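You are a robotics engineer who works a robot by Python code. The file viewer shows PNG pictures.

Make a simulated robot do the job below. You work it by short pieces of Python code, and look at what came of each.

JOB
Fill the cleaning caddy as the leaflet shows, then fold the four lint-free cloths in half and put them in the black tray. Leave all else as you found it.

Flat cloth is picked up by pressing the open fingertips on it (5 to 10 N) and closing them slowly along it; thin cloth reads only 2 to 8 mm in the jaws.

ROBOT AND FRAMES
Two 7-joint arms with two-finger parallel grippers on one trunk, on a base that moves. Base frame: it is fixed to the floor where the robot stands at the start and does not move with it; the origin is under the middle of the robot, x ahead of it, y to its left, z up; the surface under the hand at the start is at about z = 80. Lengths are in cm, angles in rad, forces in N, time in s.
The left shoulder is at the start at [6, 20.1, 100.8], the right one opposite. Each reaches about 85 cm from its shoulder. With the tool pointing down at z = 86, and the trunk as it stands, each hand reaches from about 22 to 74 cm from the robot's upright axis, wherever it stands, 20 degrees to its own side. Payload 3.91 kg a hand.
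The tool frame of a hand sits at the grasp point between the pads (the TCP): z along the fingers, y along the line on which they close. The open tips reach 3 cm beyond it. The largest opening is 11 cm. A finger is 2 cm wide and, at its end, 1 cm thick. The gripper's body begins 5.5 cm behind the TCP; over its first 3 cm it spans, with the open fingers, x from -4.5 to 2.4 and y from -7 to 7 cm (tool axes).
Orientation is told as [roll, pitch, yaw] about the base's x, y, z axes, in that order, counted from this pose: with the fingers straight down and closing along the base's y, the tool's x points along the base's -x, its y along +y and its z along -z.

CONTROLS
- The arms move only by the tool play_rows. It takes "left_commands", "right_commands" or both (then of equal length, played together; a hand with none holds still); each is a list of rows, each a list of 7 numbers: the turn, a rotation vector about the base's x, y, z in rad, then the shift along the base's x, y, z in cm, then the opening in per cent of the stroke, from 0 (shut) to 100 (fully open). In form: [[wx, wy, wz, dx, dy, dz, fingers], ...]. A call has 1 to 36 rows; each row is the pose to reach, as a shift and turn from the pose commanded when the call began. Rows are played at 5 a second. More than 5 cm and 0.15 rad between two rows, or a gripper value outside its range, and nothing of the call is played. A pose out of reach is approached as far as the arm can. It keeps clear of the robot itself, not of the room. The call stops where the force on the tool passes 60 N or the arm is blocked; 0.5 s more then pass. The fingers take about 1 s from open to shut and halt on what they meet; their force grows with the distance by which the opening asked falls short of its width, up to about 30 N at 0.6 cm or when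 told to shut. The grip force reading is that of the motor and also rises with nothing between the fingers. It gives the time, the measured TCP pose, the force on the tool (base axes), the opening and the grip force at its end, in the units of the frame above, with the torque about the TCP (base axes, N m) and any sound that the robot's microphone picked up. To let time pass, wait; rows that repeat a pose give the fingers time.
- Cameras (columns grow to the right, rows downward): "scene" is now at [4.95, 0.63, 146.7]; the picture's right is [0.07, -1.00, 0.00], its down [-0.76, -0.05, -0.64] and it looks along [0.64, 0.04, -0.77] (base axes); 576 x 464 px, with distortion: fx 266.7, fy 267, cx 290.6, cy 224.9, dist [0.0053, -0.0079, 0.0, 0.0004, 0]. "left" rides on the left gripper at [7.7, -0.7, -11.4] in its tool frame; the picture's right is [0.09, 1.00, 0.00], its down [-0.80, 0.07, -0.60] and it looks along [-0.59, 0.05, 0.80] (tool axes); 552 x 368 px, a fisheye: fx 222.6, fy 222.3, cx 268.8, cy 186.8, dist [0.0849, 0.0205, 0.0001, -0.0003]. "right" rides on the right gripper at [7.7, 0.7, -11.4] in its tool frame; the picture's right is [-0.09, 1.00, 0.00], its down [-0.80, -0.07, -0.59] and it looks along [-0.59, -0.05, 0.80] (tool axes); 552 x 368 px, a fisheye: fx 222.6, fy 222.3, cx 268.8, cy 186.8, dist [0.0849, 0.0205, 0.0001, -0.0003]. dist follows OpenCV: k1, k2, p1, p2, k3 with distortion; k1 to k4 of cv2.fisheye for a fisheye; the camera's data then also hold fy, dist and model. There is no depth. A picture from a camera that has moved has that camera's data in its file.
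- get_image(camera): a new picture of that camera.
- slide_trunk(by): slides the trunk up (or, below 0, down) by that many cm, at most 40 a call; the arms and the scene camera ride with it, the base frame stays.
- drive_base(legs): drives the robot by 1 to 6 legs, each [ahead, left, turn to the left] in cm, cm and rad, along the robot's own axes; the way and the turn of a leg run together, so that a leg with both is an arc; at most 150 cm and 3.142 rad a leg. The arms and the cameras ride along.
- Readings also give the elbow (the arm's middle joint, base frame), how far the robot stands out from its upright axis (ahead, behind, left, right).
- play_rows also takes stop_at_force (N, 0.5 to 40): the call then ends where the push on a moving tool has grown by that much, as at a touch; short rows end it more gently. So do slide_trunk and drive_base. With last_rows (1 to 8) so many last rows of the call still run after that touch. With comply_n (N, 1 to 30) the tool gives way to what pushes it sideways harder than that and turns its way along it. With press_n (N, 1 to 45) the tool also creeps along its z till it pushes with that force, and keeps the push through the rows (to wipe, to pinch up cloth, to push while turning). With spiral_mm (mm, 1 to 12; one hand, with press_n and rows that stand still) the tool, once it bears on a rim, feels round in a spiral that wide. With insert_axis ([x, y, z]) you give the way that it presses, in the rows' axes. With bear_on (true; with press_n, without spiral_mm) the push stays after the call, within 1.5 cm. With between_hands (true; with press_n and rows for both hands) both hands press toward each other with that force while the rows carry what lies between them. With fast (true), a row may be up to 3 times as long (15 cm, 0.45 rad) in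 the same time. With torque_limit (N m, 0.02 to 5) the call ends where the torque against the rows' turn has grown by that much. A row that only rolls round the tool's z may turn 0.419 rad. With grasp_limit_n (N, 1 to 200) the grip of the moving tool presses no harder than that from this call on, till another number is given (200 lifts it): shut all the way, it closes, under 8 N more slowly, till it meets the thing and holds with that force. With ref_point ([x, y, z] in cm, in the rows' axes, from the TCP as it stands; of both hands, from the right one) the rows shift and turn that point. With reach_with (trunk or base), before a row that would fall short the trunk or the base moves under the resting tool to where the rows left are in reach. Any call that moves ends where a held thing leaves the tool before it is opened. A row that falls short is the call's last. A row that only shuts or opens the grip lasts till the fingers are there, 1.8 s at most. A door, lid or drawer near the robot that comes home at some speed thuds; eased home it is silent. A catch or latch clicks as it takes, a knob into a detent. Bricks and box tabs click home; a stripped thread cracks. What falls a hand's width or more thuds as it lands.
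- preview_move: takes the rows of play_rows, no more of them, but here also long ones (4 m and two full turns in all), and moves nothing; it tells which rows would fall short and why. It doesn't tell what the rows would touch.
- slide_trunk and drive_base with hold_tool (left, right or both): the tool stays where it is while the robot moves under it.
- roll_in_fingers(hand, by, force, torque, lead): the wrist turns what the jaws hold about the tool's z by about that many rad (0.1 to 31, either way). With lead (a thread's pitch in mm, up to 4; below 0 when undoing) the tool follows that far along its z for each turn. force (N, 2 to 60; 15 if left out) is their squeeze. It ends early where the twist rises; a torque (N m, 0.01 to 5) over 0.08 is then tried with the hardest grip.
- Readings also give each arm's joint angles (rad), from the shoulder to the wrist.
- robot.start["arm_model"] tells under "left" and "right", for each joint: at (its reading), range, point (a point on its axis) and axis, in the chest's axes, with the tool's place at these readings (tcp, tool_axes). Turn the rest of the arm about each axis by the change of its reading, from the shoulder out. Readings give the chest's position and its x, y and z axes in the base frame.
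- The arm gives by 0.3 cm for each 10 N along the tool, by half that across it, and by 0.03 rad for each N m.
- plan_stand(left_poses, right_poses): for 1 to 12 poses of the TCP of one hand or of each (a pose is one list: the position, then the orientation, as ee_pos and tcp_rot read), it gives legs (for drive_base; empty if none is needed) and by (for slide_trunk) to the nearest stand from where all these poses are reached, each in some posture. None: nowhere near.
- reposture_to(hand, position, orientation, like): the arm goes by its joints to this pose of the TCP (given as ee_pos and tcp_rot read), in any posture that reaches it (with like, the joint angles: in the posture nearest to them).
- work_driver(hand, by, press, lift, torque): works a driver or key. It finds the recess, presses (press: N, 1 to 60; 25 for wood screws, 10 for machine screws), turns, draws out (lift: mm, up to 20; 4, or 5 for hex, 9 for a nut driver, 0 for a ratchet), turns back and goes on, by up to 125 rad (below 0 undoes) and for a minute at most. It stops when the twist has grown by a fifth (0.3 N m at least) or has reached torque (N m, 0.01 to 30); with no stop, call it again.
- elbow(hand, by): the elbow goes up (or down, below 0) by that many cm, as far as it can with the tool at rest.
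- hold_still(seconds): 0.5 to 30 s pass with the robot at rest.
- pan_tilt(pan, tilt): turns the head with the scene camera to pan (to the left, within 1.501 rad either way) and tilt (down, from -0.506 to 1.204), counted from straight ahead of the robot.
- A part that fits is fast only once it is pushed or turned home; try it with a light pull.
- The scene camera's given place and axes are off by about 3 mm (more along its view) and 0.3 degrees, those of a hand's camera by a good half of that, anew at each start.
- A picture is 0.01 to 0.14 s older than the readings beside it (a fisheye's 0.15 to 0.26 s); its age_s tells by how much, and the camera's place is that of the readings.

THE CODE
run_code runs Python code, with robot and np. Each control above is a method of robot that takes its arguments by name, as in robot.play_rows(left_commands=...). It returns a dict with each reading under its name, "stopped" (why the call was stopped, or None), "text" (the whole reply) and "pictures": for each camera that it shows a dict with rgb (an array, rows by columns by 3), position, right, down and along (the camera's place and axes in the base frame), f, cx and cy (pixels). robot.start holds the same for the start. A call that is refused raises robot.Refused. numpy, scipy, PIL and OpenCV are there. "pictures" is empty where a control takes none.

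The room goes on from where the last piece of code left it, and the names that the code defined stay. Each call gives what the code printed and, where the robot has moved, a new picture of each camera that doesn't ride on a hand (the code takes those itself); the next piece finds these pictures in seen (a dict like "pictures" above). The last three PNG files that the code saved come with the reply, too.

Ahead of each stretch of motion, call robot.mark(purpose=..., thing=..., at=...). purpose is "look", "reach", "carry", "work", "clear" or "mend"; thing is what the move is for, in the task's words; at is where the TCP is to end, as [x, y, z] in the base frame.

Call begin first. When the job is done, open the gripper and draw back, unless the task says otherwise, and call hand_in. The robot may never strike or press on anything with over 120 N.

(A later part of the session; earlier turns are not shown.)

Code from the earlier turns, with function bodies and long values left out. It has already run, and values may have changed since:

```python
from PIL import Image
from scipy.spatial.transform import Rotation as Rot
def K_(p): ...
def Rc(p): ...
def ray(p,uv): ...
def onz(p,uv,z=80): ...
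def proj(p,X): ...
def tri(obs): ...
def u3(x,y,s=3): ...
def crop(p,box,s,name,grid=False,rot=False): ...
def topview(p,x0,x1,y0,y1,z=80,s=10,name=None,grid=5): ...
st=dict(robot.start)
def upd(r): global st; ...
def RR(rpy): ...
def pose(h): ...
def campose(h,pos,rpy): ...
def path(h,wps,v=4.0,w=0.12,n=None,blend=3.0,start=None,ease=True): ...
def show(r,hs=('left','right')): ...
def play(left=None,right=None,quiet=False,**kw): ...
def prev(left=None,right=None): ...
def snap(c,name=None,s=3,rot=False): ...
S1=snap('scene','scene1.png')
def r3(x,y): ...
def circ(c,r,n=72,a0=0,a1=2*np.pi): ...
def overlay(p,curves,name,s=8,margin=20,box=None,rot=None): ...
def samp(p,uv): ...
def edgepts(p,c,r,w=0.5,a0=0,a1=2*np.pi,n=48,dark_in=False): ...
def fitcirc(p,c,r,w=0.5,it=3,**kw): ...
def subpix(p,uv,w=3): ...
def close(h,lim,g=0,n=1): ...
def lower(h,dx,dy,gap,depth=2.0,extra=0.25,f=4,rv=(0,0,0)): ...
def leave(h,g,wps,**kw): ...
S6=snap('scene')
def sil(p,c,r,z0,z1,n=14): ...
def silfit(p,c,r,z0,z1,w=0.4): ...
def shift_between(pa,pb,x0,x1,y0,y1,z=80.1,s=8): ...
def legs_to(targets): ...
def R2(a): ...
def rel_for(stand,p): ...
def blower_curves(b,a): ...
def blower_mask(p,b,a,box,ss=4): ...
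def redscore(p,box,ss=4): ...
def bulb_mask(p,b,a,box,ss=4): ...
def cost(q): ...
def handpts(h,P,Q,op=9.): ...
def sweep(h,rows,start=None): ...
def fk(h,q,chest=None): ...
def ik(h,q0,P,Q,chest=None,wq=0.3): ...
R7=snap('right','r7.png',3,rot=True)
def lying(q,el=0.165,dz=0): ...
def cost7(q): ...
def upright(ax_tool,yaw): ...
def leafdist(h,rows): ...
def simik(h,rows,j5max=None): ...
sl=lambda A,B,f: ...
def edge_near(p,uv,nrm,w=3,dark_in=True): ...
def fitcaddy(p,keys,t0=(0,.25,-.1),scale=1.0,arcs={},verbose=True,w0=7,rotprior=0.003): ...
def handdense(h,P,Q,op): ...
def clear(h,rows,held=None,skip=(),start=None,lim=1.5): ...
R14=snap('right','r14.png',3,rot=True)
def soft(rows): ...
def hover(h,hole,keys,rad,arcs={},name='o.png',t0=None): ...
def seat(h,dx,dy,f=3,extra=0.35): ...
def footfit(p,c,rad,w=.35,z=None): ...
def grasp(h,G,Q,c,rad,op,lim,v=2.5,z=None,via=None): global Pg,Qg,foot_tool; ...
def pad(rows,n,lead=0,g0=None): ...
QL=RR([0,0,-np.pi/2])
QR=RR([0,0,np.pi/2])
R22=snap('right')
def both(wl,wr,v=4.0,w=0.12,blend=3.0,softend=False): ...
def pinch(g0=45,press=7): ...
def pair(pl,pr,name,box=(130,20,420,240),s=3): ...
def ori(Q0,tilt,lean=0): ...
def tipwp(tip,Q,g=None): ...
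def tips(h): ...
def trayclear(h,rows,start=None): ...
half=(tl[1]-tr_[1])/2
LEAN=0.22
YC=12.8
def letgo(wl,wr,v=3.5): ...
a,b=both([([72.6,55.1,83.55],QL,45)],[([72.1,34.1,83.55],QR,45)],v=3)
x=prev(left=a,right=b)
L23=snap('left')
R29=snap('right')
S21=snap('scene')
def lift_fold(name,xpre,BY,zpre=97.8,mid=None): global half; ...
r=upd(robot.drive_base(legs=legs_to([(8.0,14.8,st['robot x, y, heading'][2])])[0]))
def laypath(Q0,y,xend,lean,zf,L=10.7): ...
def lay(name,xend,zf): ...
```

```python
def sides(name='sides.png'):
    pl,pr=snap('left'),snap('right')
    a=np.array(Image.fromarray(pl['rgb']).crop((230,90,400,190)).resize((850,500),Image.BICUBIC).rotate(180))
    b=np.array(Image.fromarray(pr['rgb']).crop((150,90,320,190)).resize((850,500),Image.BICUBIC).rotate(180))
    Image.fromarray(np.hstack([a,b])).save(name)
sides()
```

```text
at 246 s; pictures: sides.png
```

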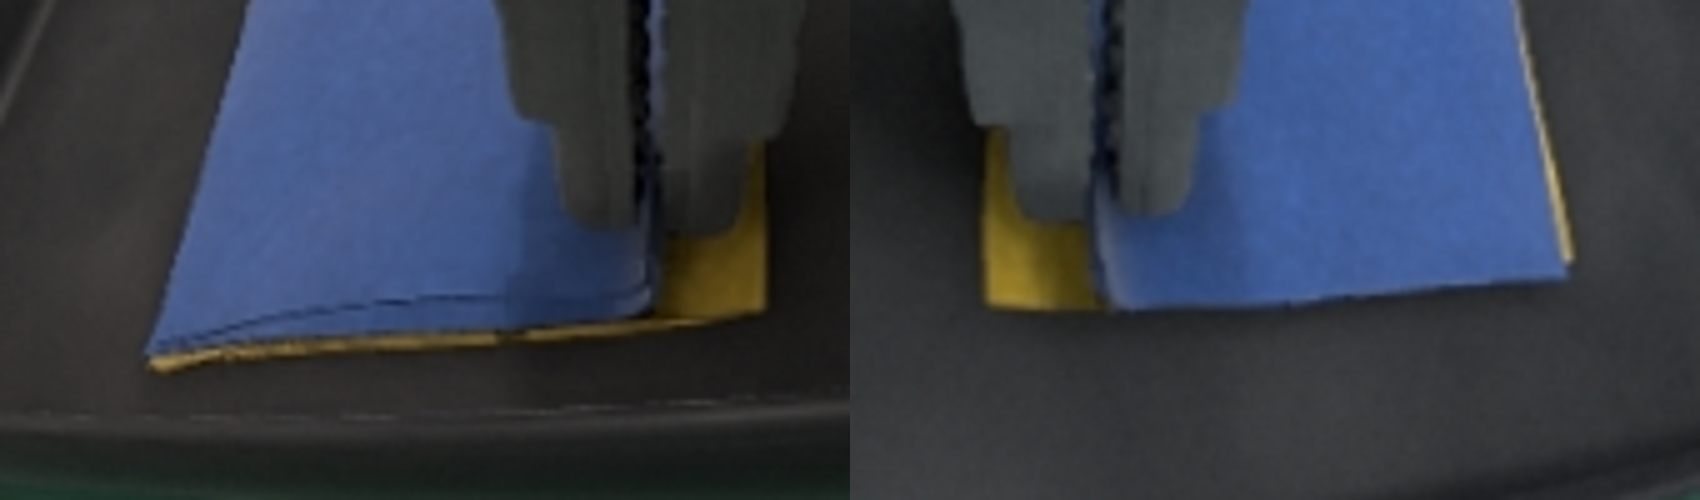

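```python
def inbase(p,b):
    x,y,th=b; M=Rot.from_euler('z',-th).as_matrix(); q=dict(p); q['position']=M@(p['position']-[x,y,0])
    for k in('right','down','along'): q[k]=M@p[k]
    return q
rowsI=[]
for z in(20,30):
    rowsI.append(np.hstack([topview(inbase(p,b),0,45,-40,40,z,s=7) for p,b in[(R14,(1.48,1.61,0.001)),(R7,(47.88,-85.06,1.149)),(R22,(8.05,44.68,.006))]]))
Image.fromarray(np.vstack(rowsI)).save('o.png')
crop(S6,(140,330,260,410),10,'o2.png'); print(onz(S1,[u3(390,1080),u3(383,1062)],0))
```

```text
[[33.96321368 84.01419174  0.        ]
 [36.61540809 86.48712469  0.        ]]
at 246 s; pictures: o.png, o2.png
```

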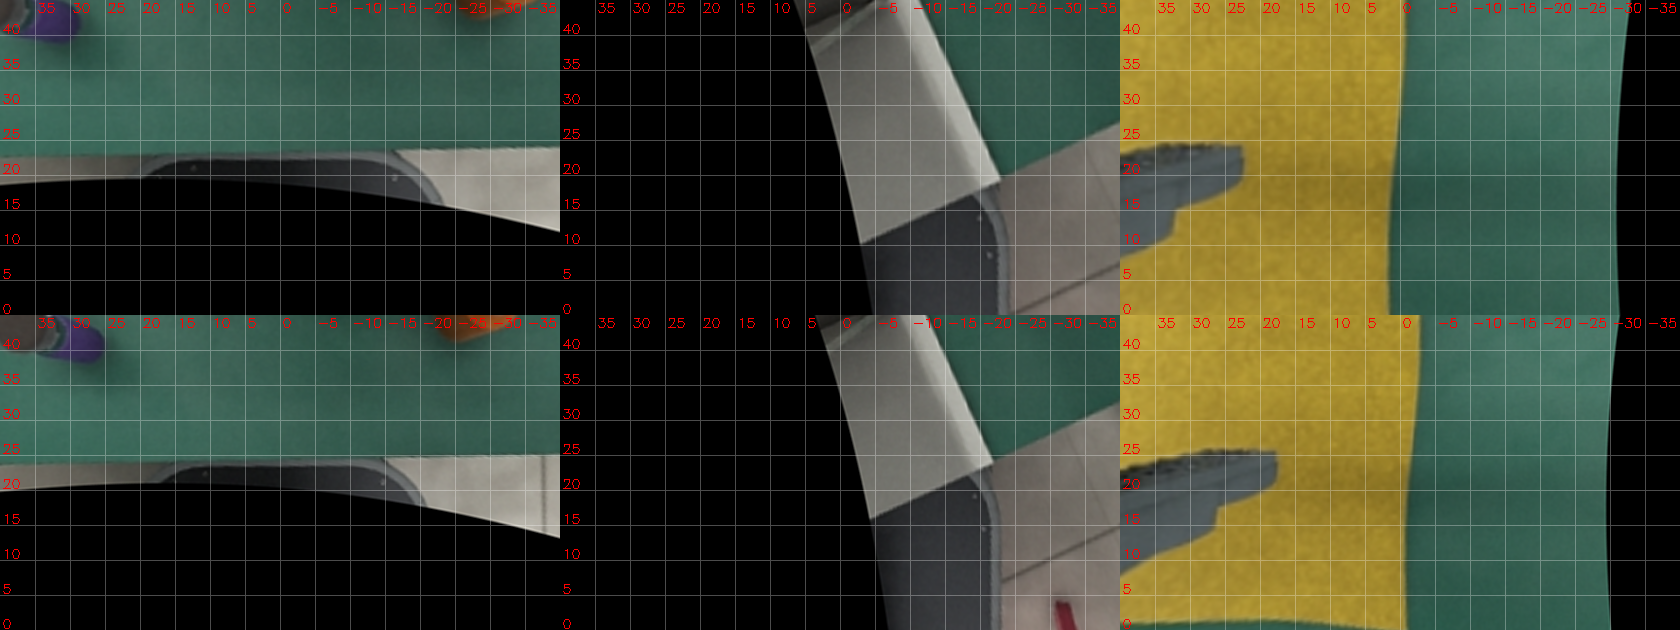

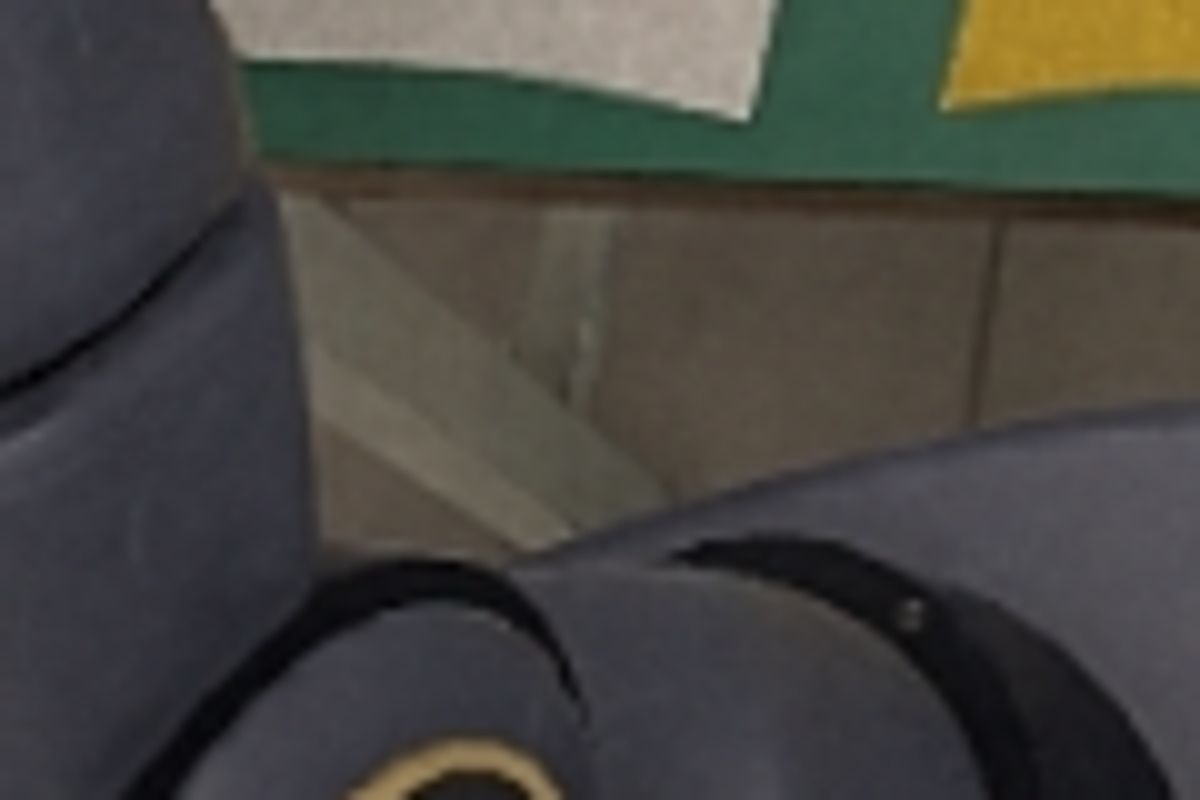

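```python
Pl,_=pose('left'); Pr,_=pose('right')
a,b=letgo([(Pl+[-8,4,12],ori(QL,.25),30),([44,56,93],QL,45)],[(Pr+[-8,4.5,12],ori(QR,.25,.1),30),([44,35,93],QR,45)],v=4)
trayclear('left',a); trayclear('right',b); x=prev(left=a,right=b); assert x['text'].startswith('every'); print(len(a))
robot.mark(purpose='clear',thing='blue cloth',at=[44,35,93])
r=play(left=a,right=b); print(r['left_joint angles'],r['right_joint angles'])
S22=snap('scene'); crop(S22,(240,130,380,240),8,'o2.png')
robot.mark(purpose='reach',thing='white cloth',at=[44,62.3,93])
r=upd(robot.drive_base(legs=legs_to([(7.8,42,0.0)])[0])); show(r); print(r['robot x, y, heading'])
L24=snap('left'); R30=snap('right')
Image.fromarray(np.hstack([topview(L24,28,60,56,90,80.25,s=22),topview(R30,28,60,56,90,80.15,s=22)])).save('top.png')
```

```text
left {'fing-tray': 2.3, 'body-tray': 2.8}
right {'fing-tray': 2.2, 'body-tray': 2.1, 'cam-leaf': 2.3}
every row is in reach
20
t 251.4 stopped=None
 left pos [43.92, 56.05, 93.07] rot [0.002, 0.002, -1.571] F [0.2, 0.0, 0.1] op 5.05 ff 0.0 elbow [19.3, 48.3, 131.6]
 right pos [44.02, 34.93, 92.95] rot [0.0, 0.004, 1.572] F [1.0, 0.6, 0.4] op 4.79 ff 0.0 elbow [31.3, 9.1, 126.0]
 left joints allow a turn about the tool's z of: [1.222, -5.76] | right joints allow a turn about the tool's z of: [4.189, -2.967]
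[0.367, 0.171, -0.12, 1.873, -0.356, 0.958, -1.868] [-0.902, 0.99, 0.086, 1.302, -0.297, 1.161, -0.456]
t 253.7 stopped=None
 left pos [43.99, 83.24, 93.03] rot [0.002, 0.002, -1.571] F [-0.2, 0.3, 0.3] op 5.05 ff 0.1 elbow [19.3, 75.6, 131.6]
 right pos [44.11, 62.2, 92.95] rot [0.0, 0.004, 1.572] F [1.2, 0.8, 0.3] op 4.79 ff 0.0 elbow [31.4, 36.4, 126.0]
[8.08, 41.94, -0.001]
at 254 s; pictures: scene, o2.png, top.png
```

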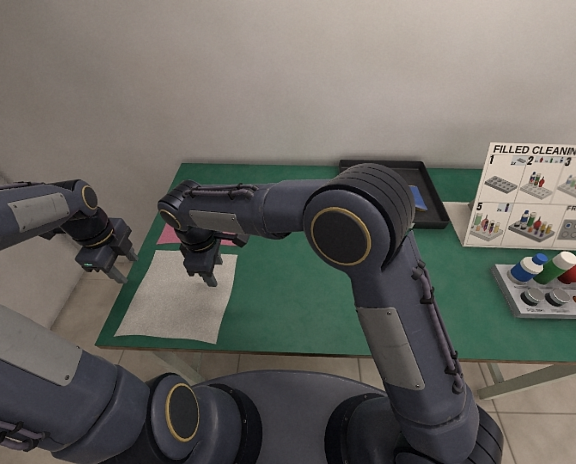

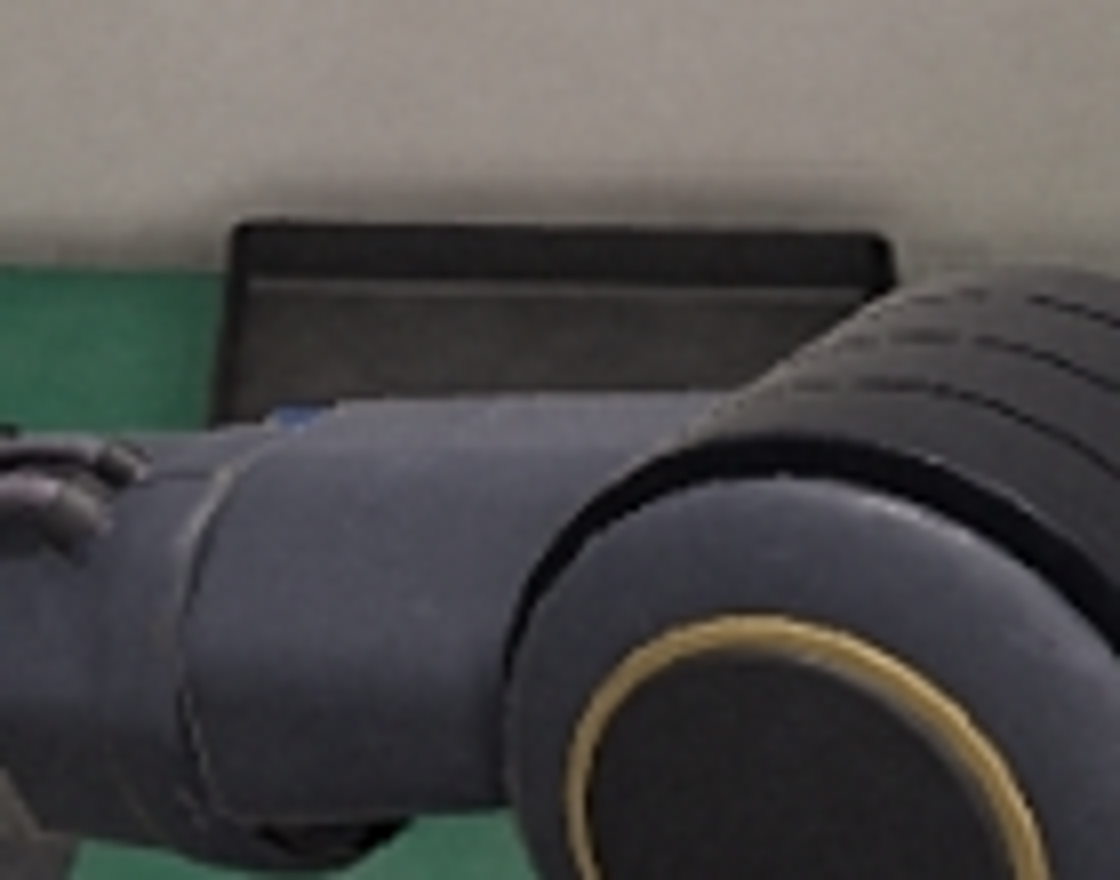

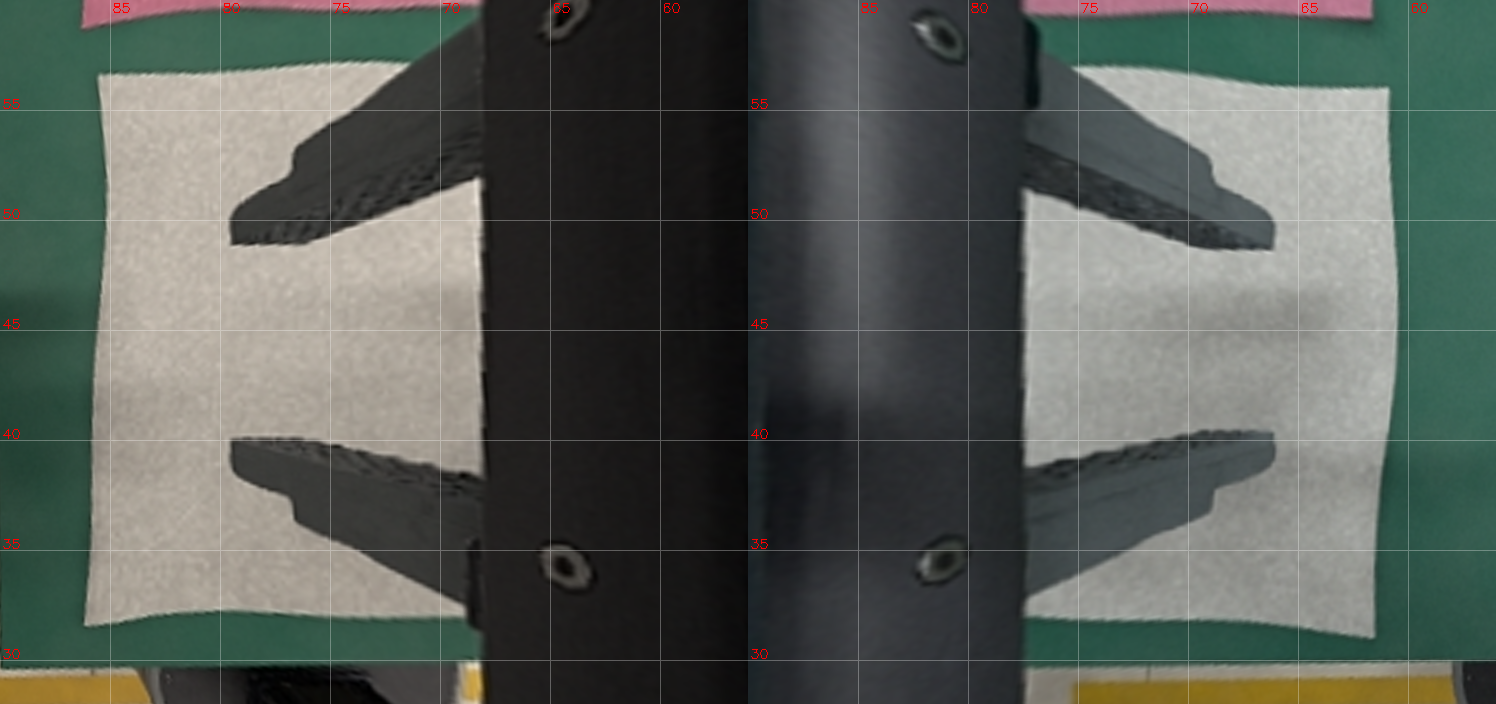

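```python
robot.mark(purpose='reach',thing='white cloth',at=[43.75,62.5,83.5])
a,b=both([([44.3,83.5,83.55],QL,45)],[([43.75,62.5,83.55],QR,45)],v=3); x=prev(left=a,right=b); assert x['text'].startswith('every')
r=play(left=a,right=b)
robot.mark(purpose='work',thing='white cloth',at=[43.75,62.5,83.1])
r=pinch()
L25=snap('left'); R31=snap('right'); S23=snap('scene')
Image.fromarray(np.hstack([topview(L25,28,60,64,90,80.25,s=20),topview(S23,28,60,56,90,80.7,s=20),topview(R31,28,60,56,82,80.15,s=20)])).save('top.png')
```

```text
every row is in reach
t 255.1 stopped=None
 left pos [44.24, 83.44, 83.6] rot [0.002, 0.002, -1.571] F [-0.3, 0.0, 0.0] op 5.05 ff 0.1 elbow [25.4, 77.9, 128.7]
 right pos [43.72, 62.45, 83.5] rot [0.0, 0.004, 1.572] F [1.1, 0.6, 0.5] op 4.79 ff 0.1 elbow [33.3, 39.3, 122.5]
 left joints allow a turn about the tool's z of: [1.396, -5.934] | right joints allow a turn about the tool's z of: [4.189, -2.967]
t 258.4 stopped=None
 left pos [44.35, 83.48, 83.11] rot [0.007, 0.002, -1.567] F [0.9, -0.2, 4.5] op 0.23 ff 30.0 elbow [25.8, 78.0, 128.4]
 right pos [43.74, 62.54, 83.15] rot [0.002, -0.002, 1.571] F [-0.1, 0.3, 7.5] op 0.27 ff 29.6 elbow [33.4, 39.4, 122.2]
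 left joints allow a turn about the tool's z of: [1.396, -5.934] | right joints allow a turn about the tool's z of: [4.189, -2.967]
at 258 s; pictures: scene, top.png
```

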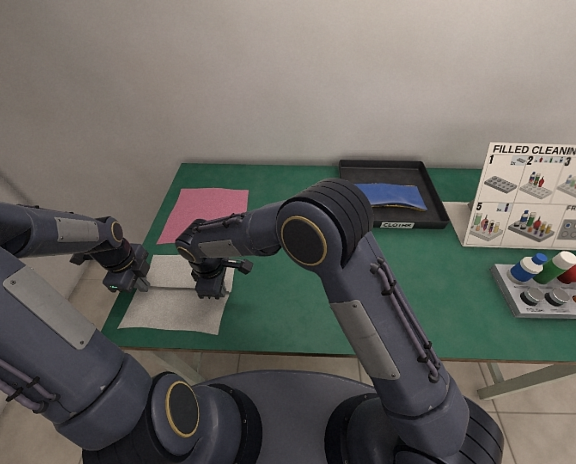

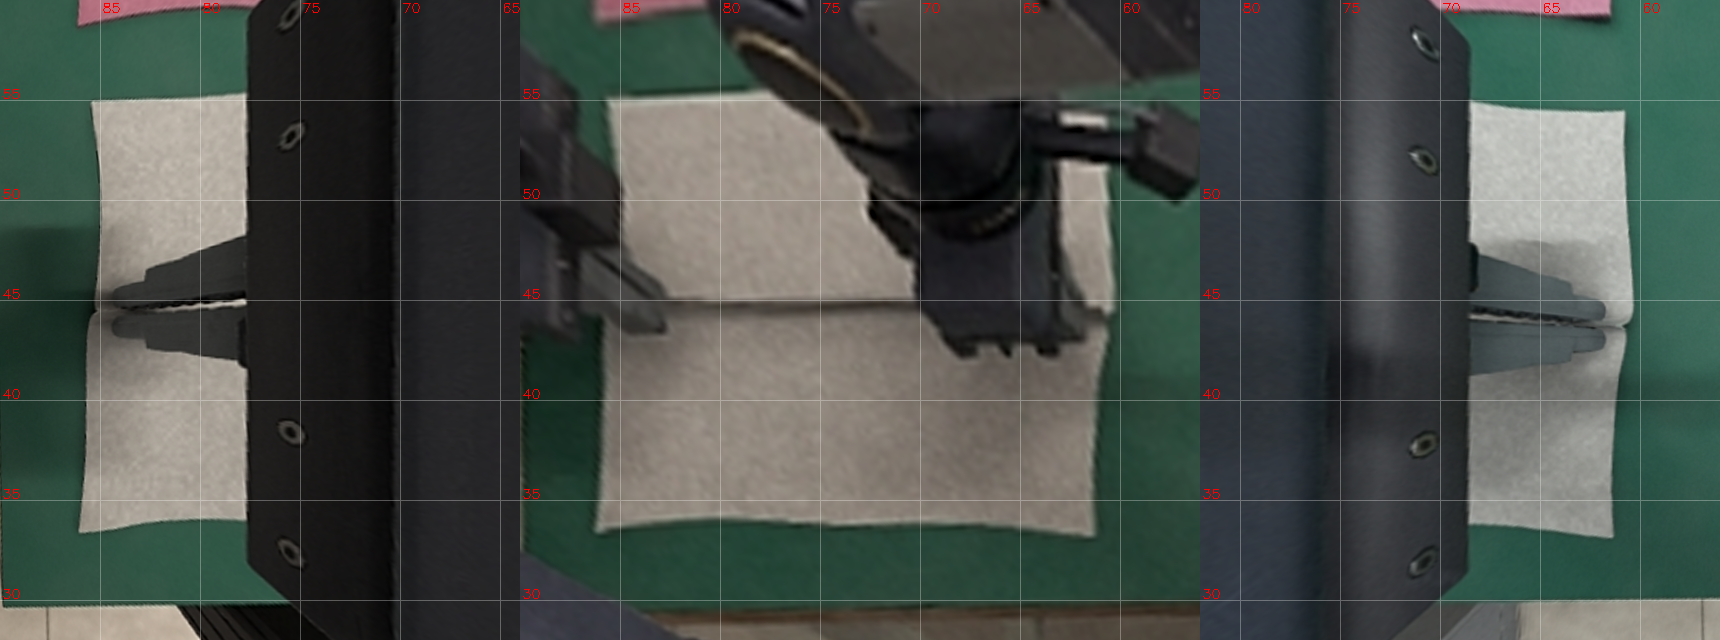

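```python
lift_fold('white cloth',89,14.8,zpre=98)
robot.mark(purpose='carry',thing='white cloth',at=[86.8,3.5,99.9])
r=upd(robot.drive_base(legs=legs_to([(8.0,14.8,st['robot x, y, heading'][2])])[0])); show(r); print(r['robot x, y, heading'],tips('left'),tips('right'))
L26=snap('left'); R32=snap('right'); pair(L26,R32,'o.png',box=(30,0,530,240),s=2)
S24=snap('scene'); topview(S24,66,102,-6,30,81.5,s=22,name='top.png')
```

```text
every row is in reach
t 264.2 stopped=None
 left pos [86.78, 51.02, 99.72] rot [0.843, -0.004, -1.576] F [0.1, -3.2, 0.7] op 0.23 ff 30.4 elbow [42.0, 60.5, 119.7]
 right pos [86.92, 30.72, 99.6] rot [-0.864, 0.145, 1.401] F [0.5, 1.6, 0.3] op 0.27 ff 29.8 elbow [42.0, 27.0, 118.9]
 left joints allow a turn about the tool's z of: [2.094, -4.712] | right joints allow a turn about the tool's z of: [4.363, -2.269]
t 266.5 stopped=None
 left pos [86.62, 23.95, 99.74] rot [0.843, -0.003, -1.58] F [0.1, -2.7, 0.5] op 0.23 ff 29.8 elbow [41.9, 33.6, 119.7]
 right pos [86.69, 3.65, 99.62] rot [-0.864, 0.145, 1.398] F [0.8, 1.8, 0.4] op 0.27 ff 29.5 elbow [41.8, -0.0, 119.0]
[8.01, 15.25, -0.004] [88.85977649 23.92339797 97.74433129] [88.88896408  2.98044348 97.69224196]
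at 267 s; pictures: scene, o2.png, o.png, top.png
```

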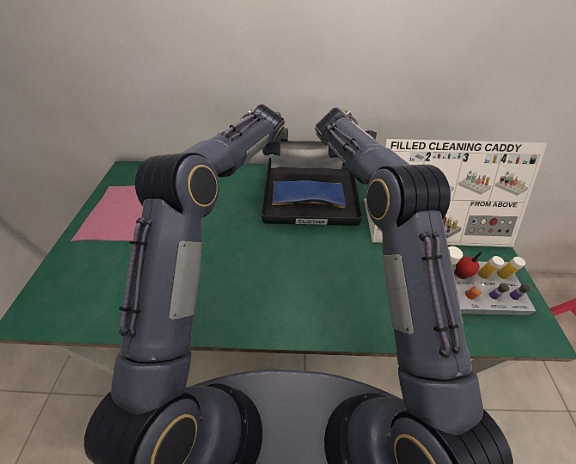

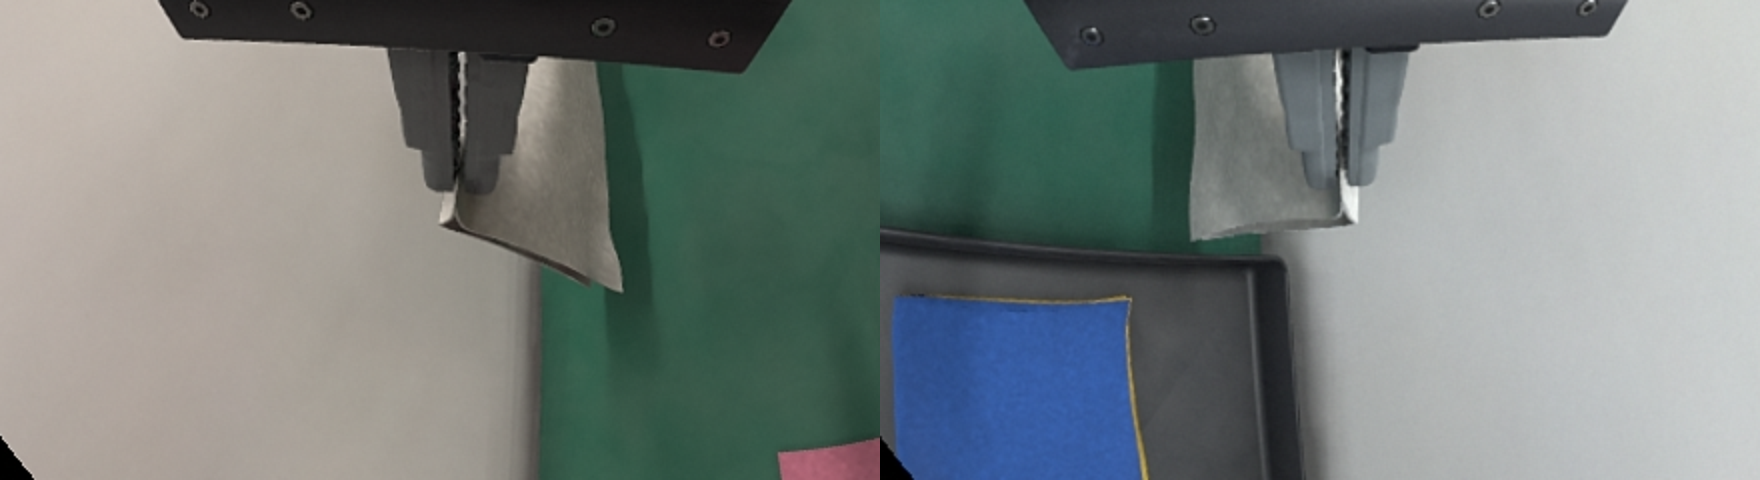

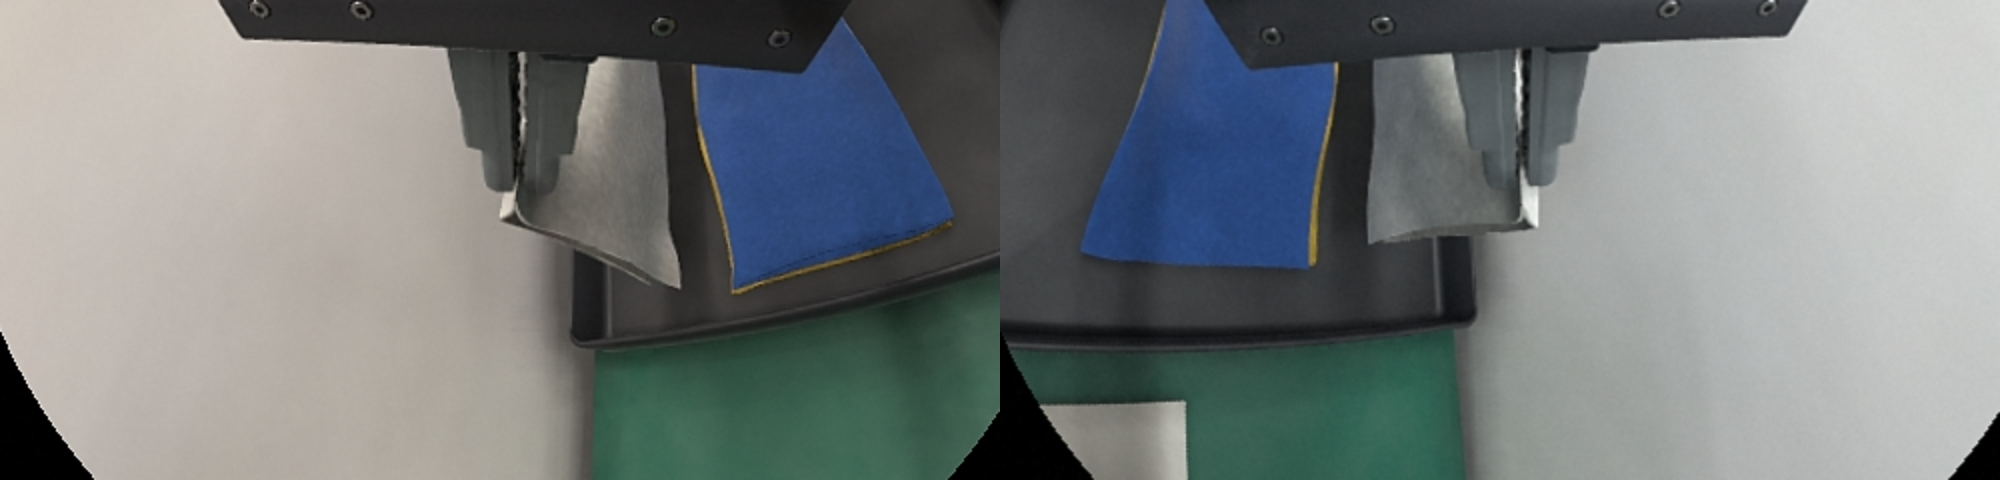

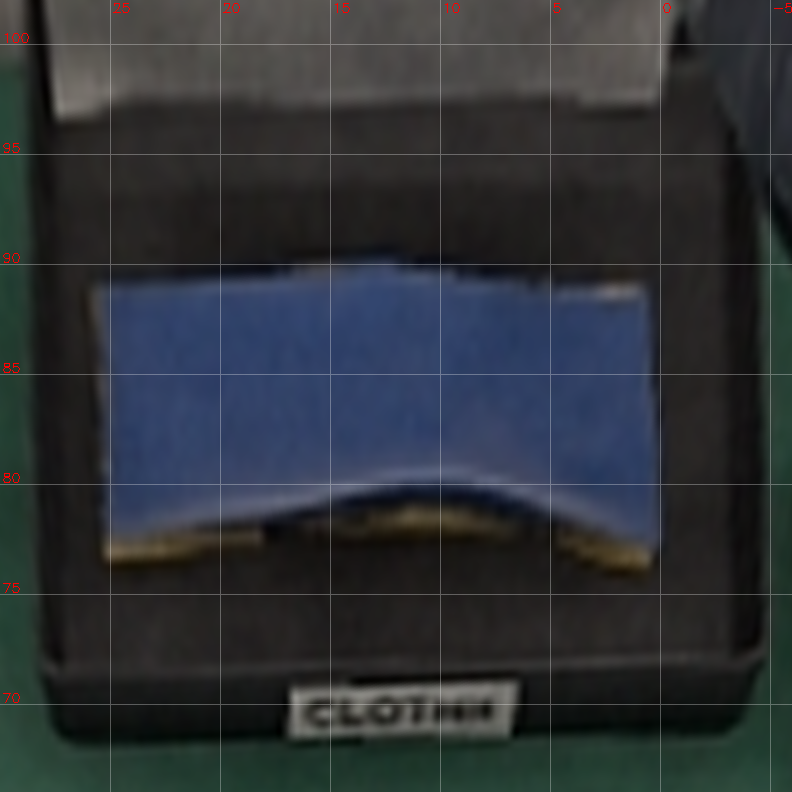

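```python
print(tips('left'), tips('right'))
```

```text
[88.85977649 23.92339797 97.74433129] [88.88896408  2.98044348 97.69224196]
at 267 s; pictures: none, as the robot has not moved
```

```python
print(half)
lay('white cloth',77.3,81.25)
sides()
```

```text
10.474902364837762
left {'fing-tray': 3.3, 'body-tray': 3.3}
right {'fing-tray': 5.1, 'body-tray': 2.5, 'cam-leaf': 2.3}
every row is in reach
t 269.8 stopped=None
 left pos [75.98, 23.3, 84.77] rot [0.421, 0.0, -1.573] F [-0.1, -1.3, 0.1] op 0.23 ff 30.2 elbow [42.4, 34.3, 118.9]
 right pos [76.09, 3.04, 84.73] rot [-0.429, 0.202, 1.484] F [0.7, 1.2, 0.4] op 0.27 ff 29.5 elbow [42.1, -1.5, 118.8]
 left joints allow a turn about the tool's z of: [2.269, -4.887] | right joints allow a turn about the tool's z of: [4.712, -2.269]
[77.20601704 23.29729825 82.03195783] [77.28573935  2.38653909 82.05732414]
at 270 s; pictures: scene, o2.png, sides.png
```

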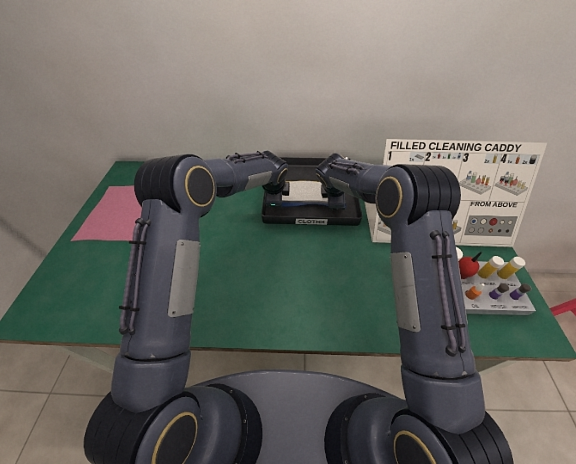

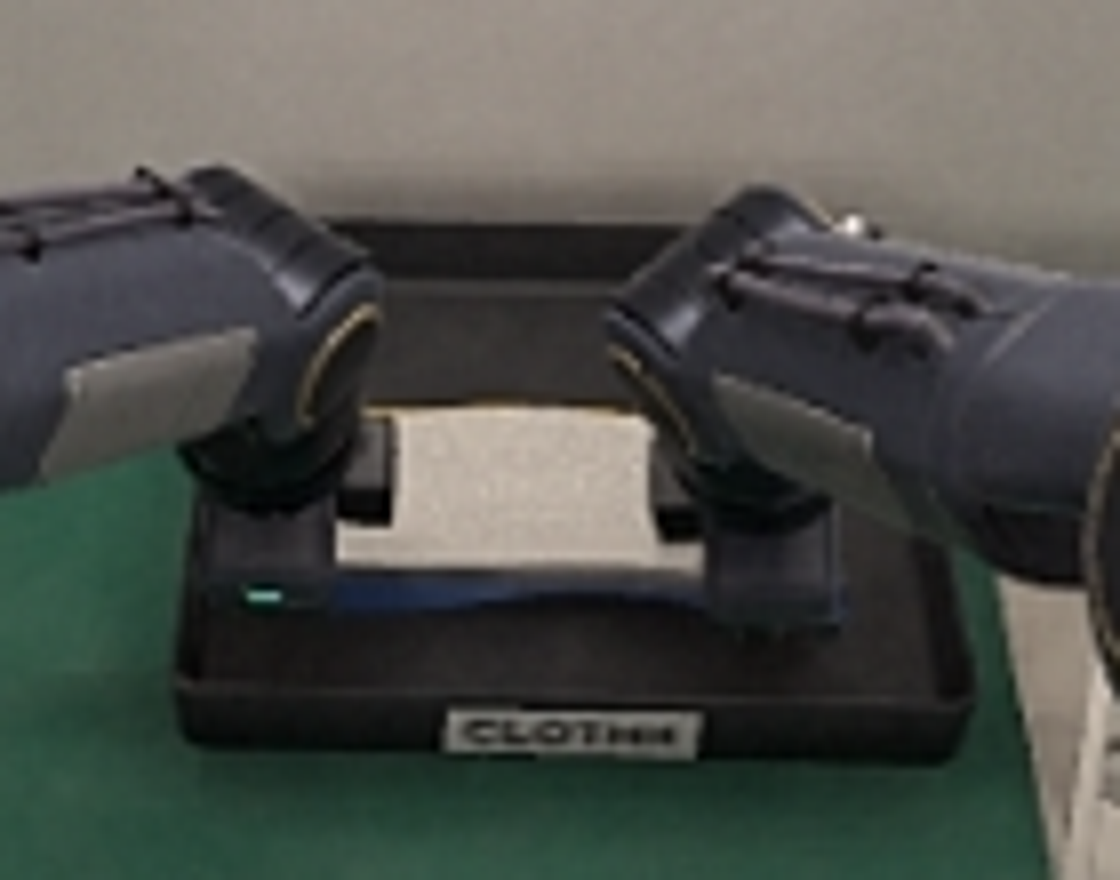

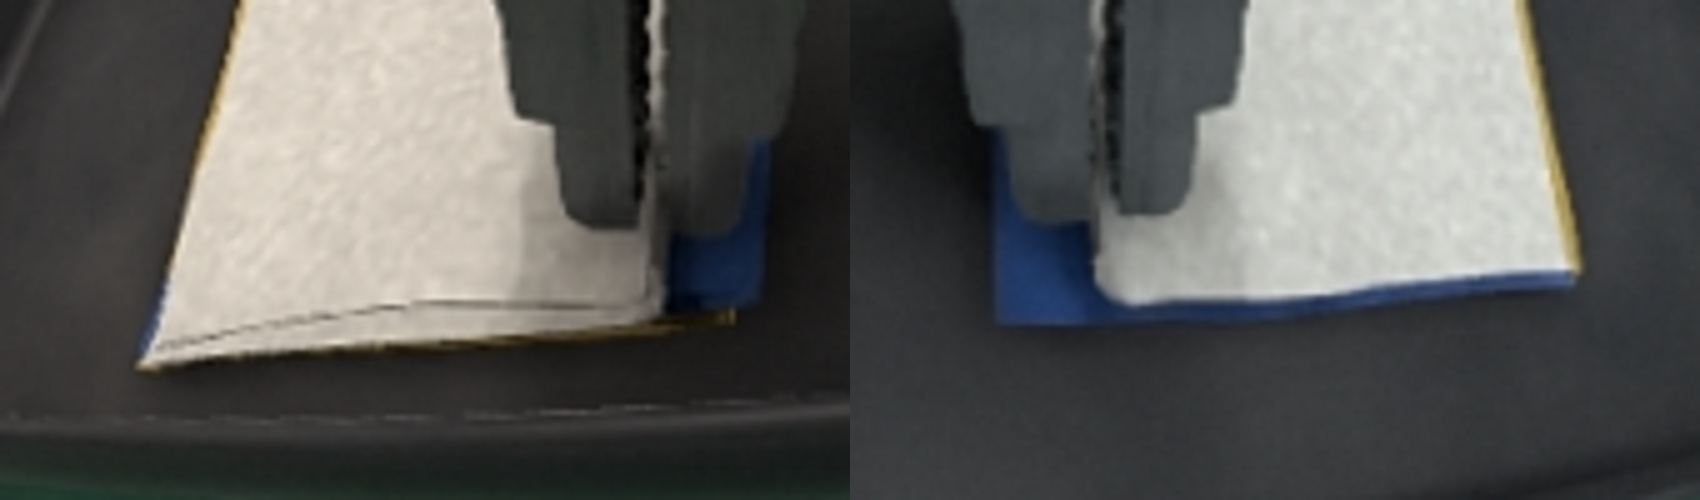

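```python
SP=np.array([7.5,57,0.1])
th=st['robot x, y, heading'][2]
Rb=Rot.from_euler('z',th-SP[2])
pl_=rel_for(SP,[71.5,83.6,93]); pr_=rel_for(SP,[71.7,63,93]); print(pl_,pr_)
a,b=letgo([(pl_,Rb*QL,45)],[(pr_,Rb*QR,45)])
trayclear('left',a); trayclear('right',b); x=prev(left=a,right=b); print(len(a))
print({k:v for k,v in st.items() if 'stand' in k or 'chest' in k or 'trunk' in k})
print(legs_to([tuple(SP)]))
```

```text
[np.float64(74.43561564898444), np.float64(35.06226887477487), 93] [np.float64(72.49599496853213), np.float64(14.552810773304676), 93]
left {'fing-tray': 1.8, 'body-tray': 3.4}
right {'fing-tray': 1.8, 'body-tray': 2.7, 'cam-leaf': 2.4}
every row is in reach
12
{'trunk travel left (down, up)': [-45.4, 13.6], 'stands out': [72.0, 29.0, 29.0, 29.0], 'chest position': [7.98, 15.25, 100.96], 'chest axes': [[1.0, -0.0045, -0.0029], [0.0045, 1.0, 0.0], [0.0029, 0.0, 1.0]]}
([[1.48, 41.75, 0.104]], array([[ 8.02000000e+00,  1.52500000e+01, -4.00000000e-03],
       [ 8.23494228e+00,  2.22086041e+01,  1.33333333e-02],
       [ 8.32924250e+00,  2.91698885e+01,  3.06666667e-02],
       [ 8.30287233e+00,  3.61317615e+01,  4.80000000e-02],
       [ 8.15583971e+00,  4.30921317e+01,  6.53333333e-02],
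       [ 7.88818879e+00,  5.00489079e+01,  8.26666667e-02],
       [ 7.50000000e+00,  5.70000000e+01,  1.00000000e-01]]))
at 270 s; pictures: scene
```

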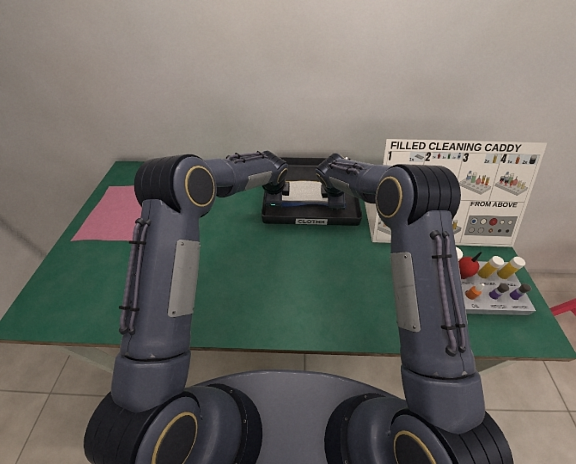

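```python
robot.mark(purpose='clear',thing='white cloth',at=[round(float(v),1) for v in pr_])
r=play(left=a,right=b)
pair(snap('left'),snap('right'),'o.png',box=(60,0,500,240),s=2)
crop(snap('scene'),(240,130,380,240),8,'o2.png')
```

```text
t 273.6 stopped=None
 left pos [74.5, 34.94, 93.04] rot [0.0, -0.002, -1.676] F [0.1, -0.1, 0.1] op 4.94 ff 0.1 elbow [43.4, 39.6, 116.7]
 right pos [72.49, 14.54, 93.03] rot [0.0, 0.002, 1.464] F [0.7, 0.6, 0.4] op 5.02 ff 0.1 elbow [43.6, 1.9, 114.9]
 left joints allow a turn about the tool's z of: [1.571, -4.712] | right joints allow a turn about the tool's z of: [4.189, -1.92]
at 274 s; pictures: scene, o.png, o2.png
```

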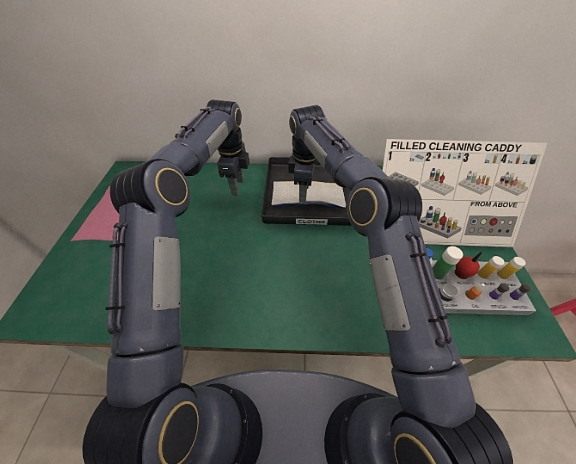

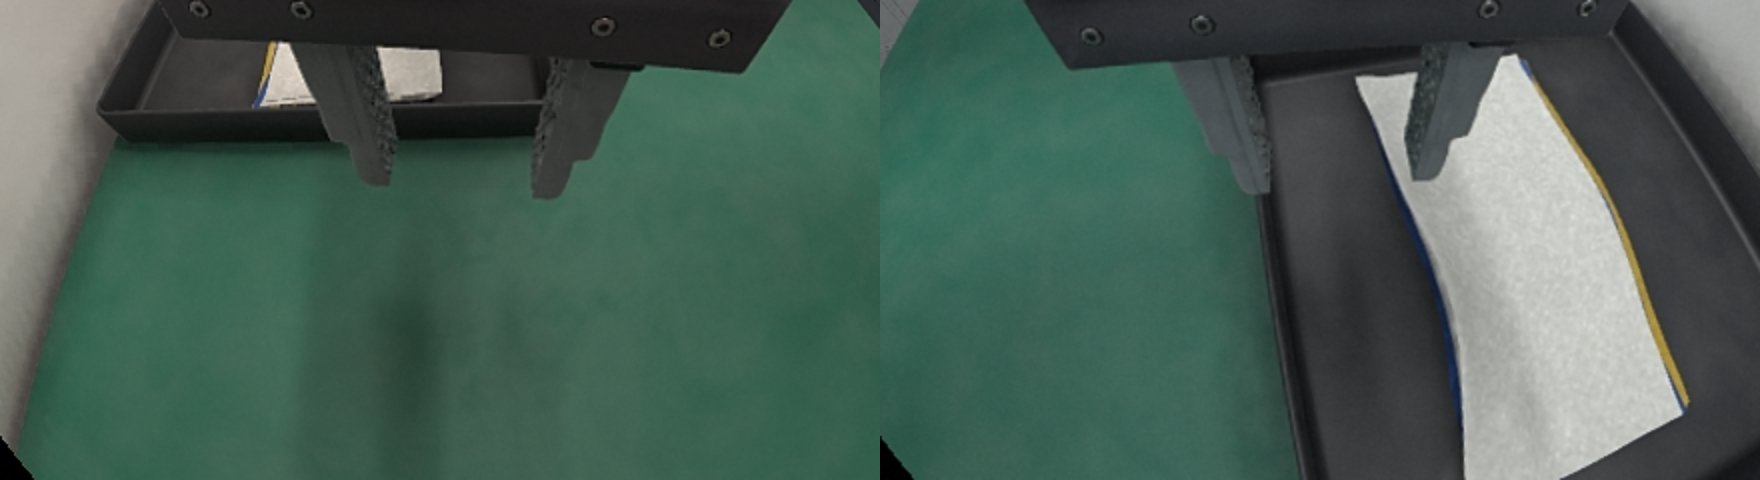

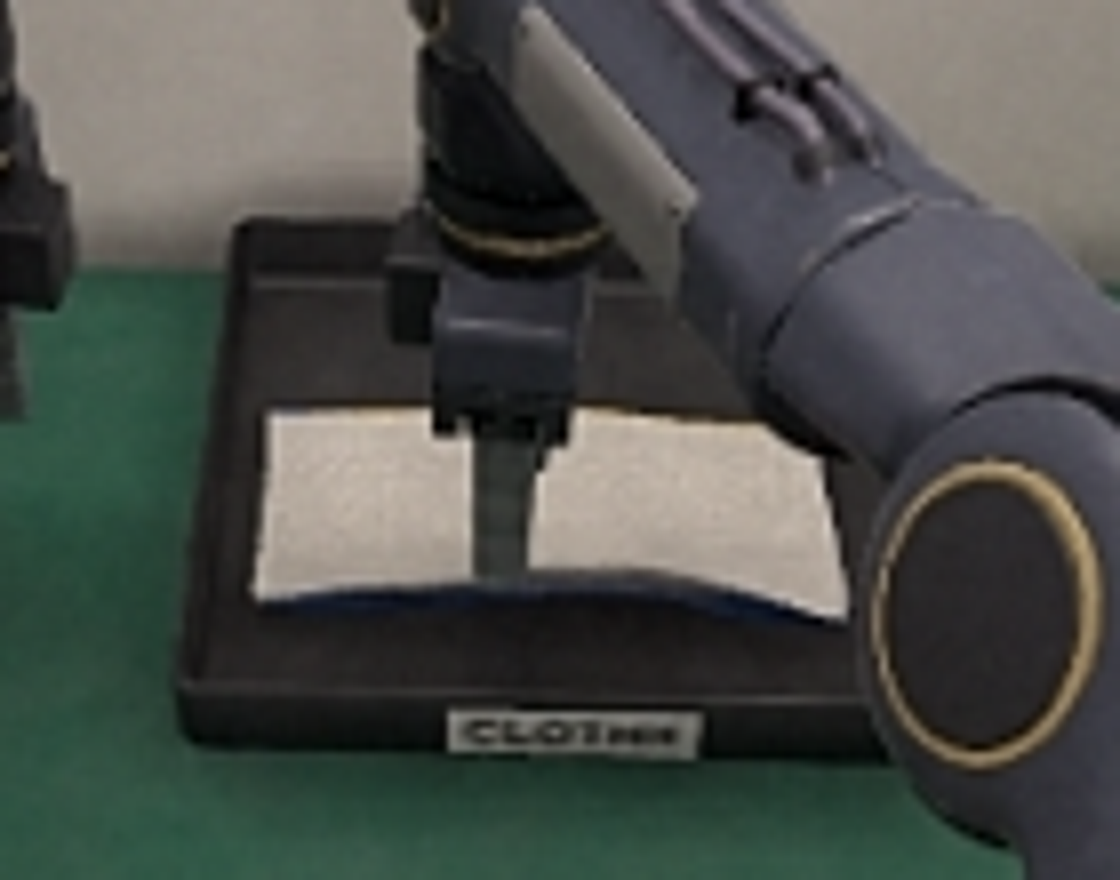

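```python
S_=snap('scene'); R_=snap('right'); L_=snap('left')
ims=[]
for z in (81,82,83,84):
    a1=topview(S_,70,95,-3,28,z+.6,14); a2=topview(R_,70,95,-3,28,z,14)
    ims.append(np.vstack([a1,a2]))
Image.fromarray(np.hstack(ims)).save('o.png')
Image.fromarray(R_['rgb']).resize((1656,1104),Image.BICUBIC).save('o2.png')
```

```text
at 274 s; pictures: o.png, o2.png
```

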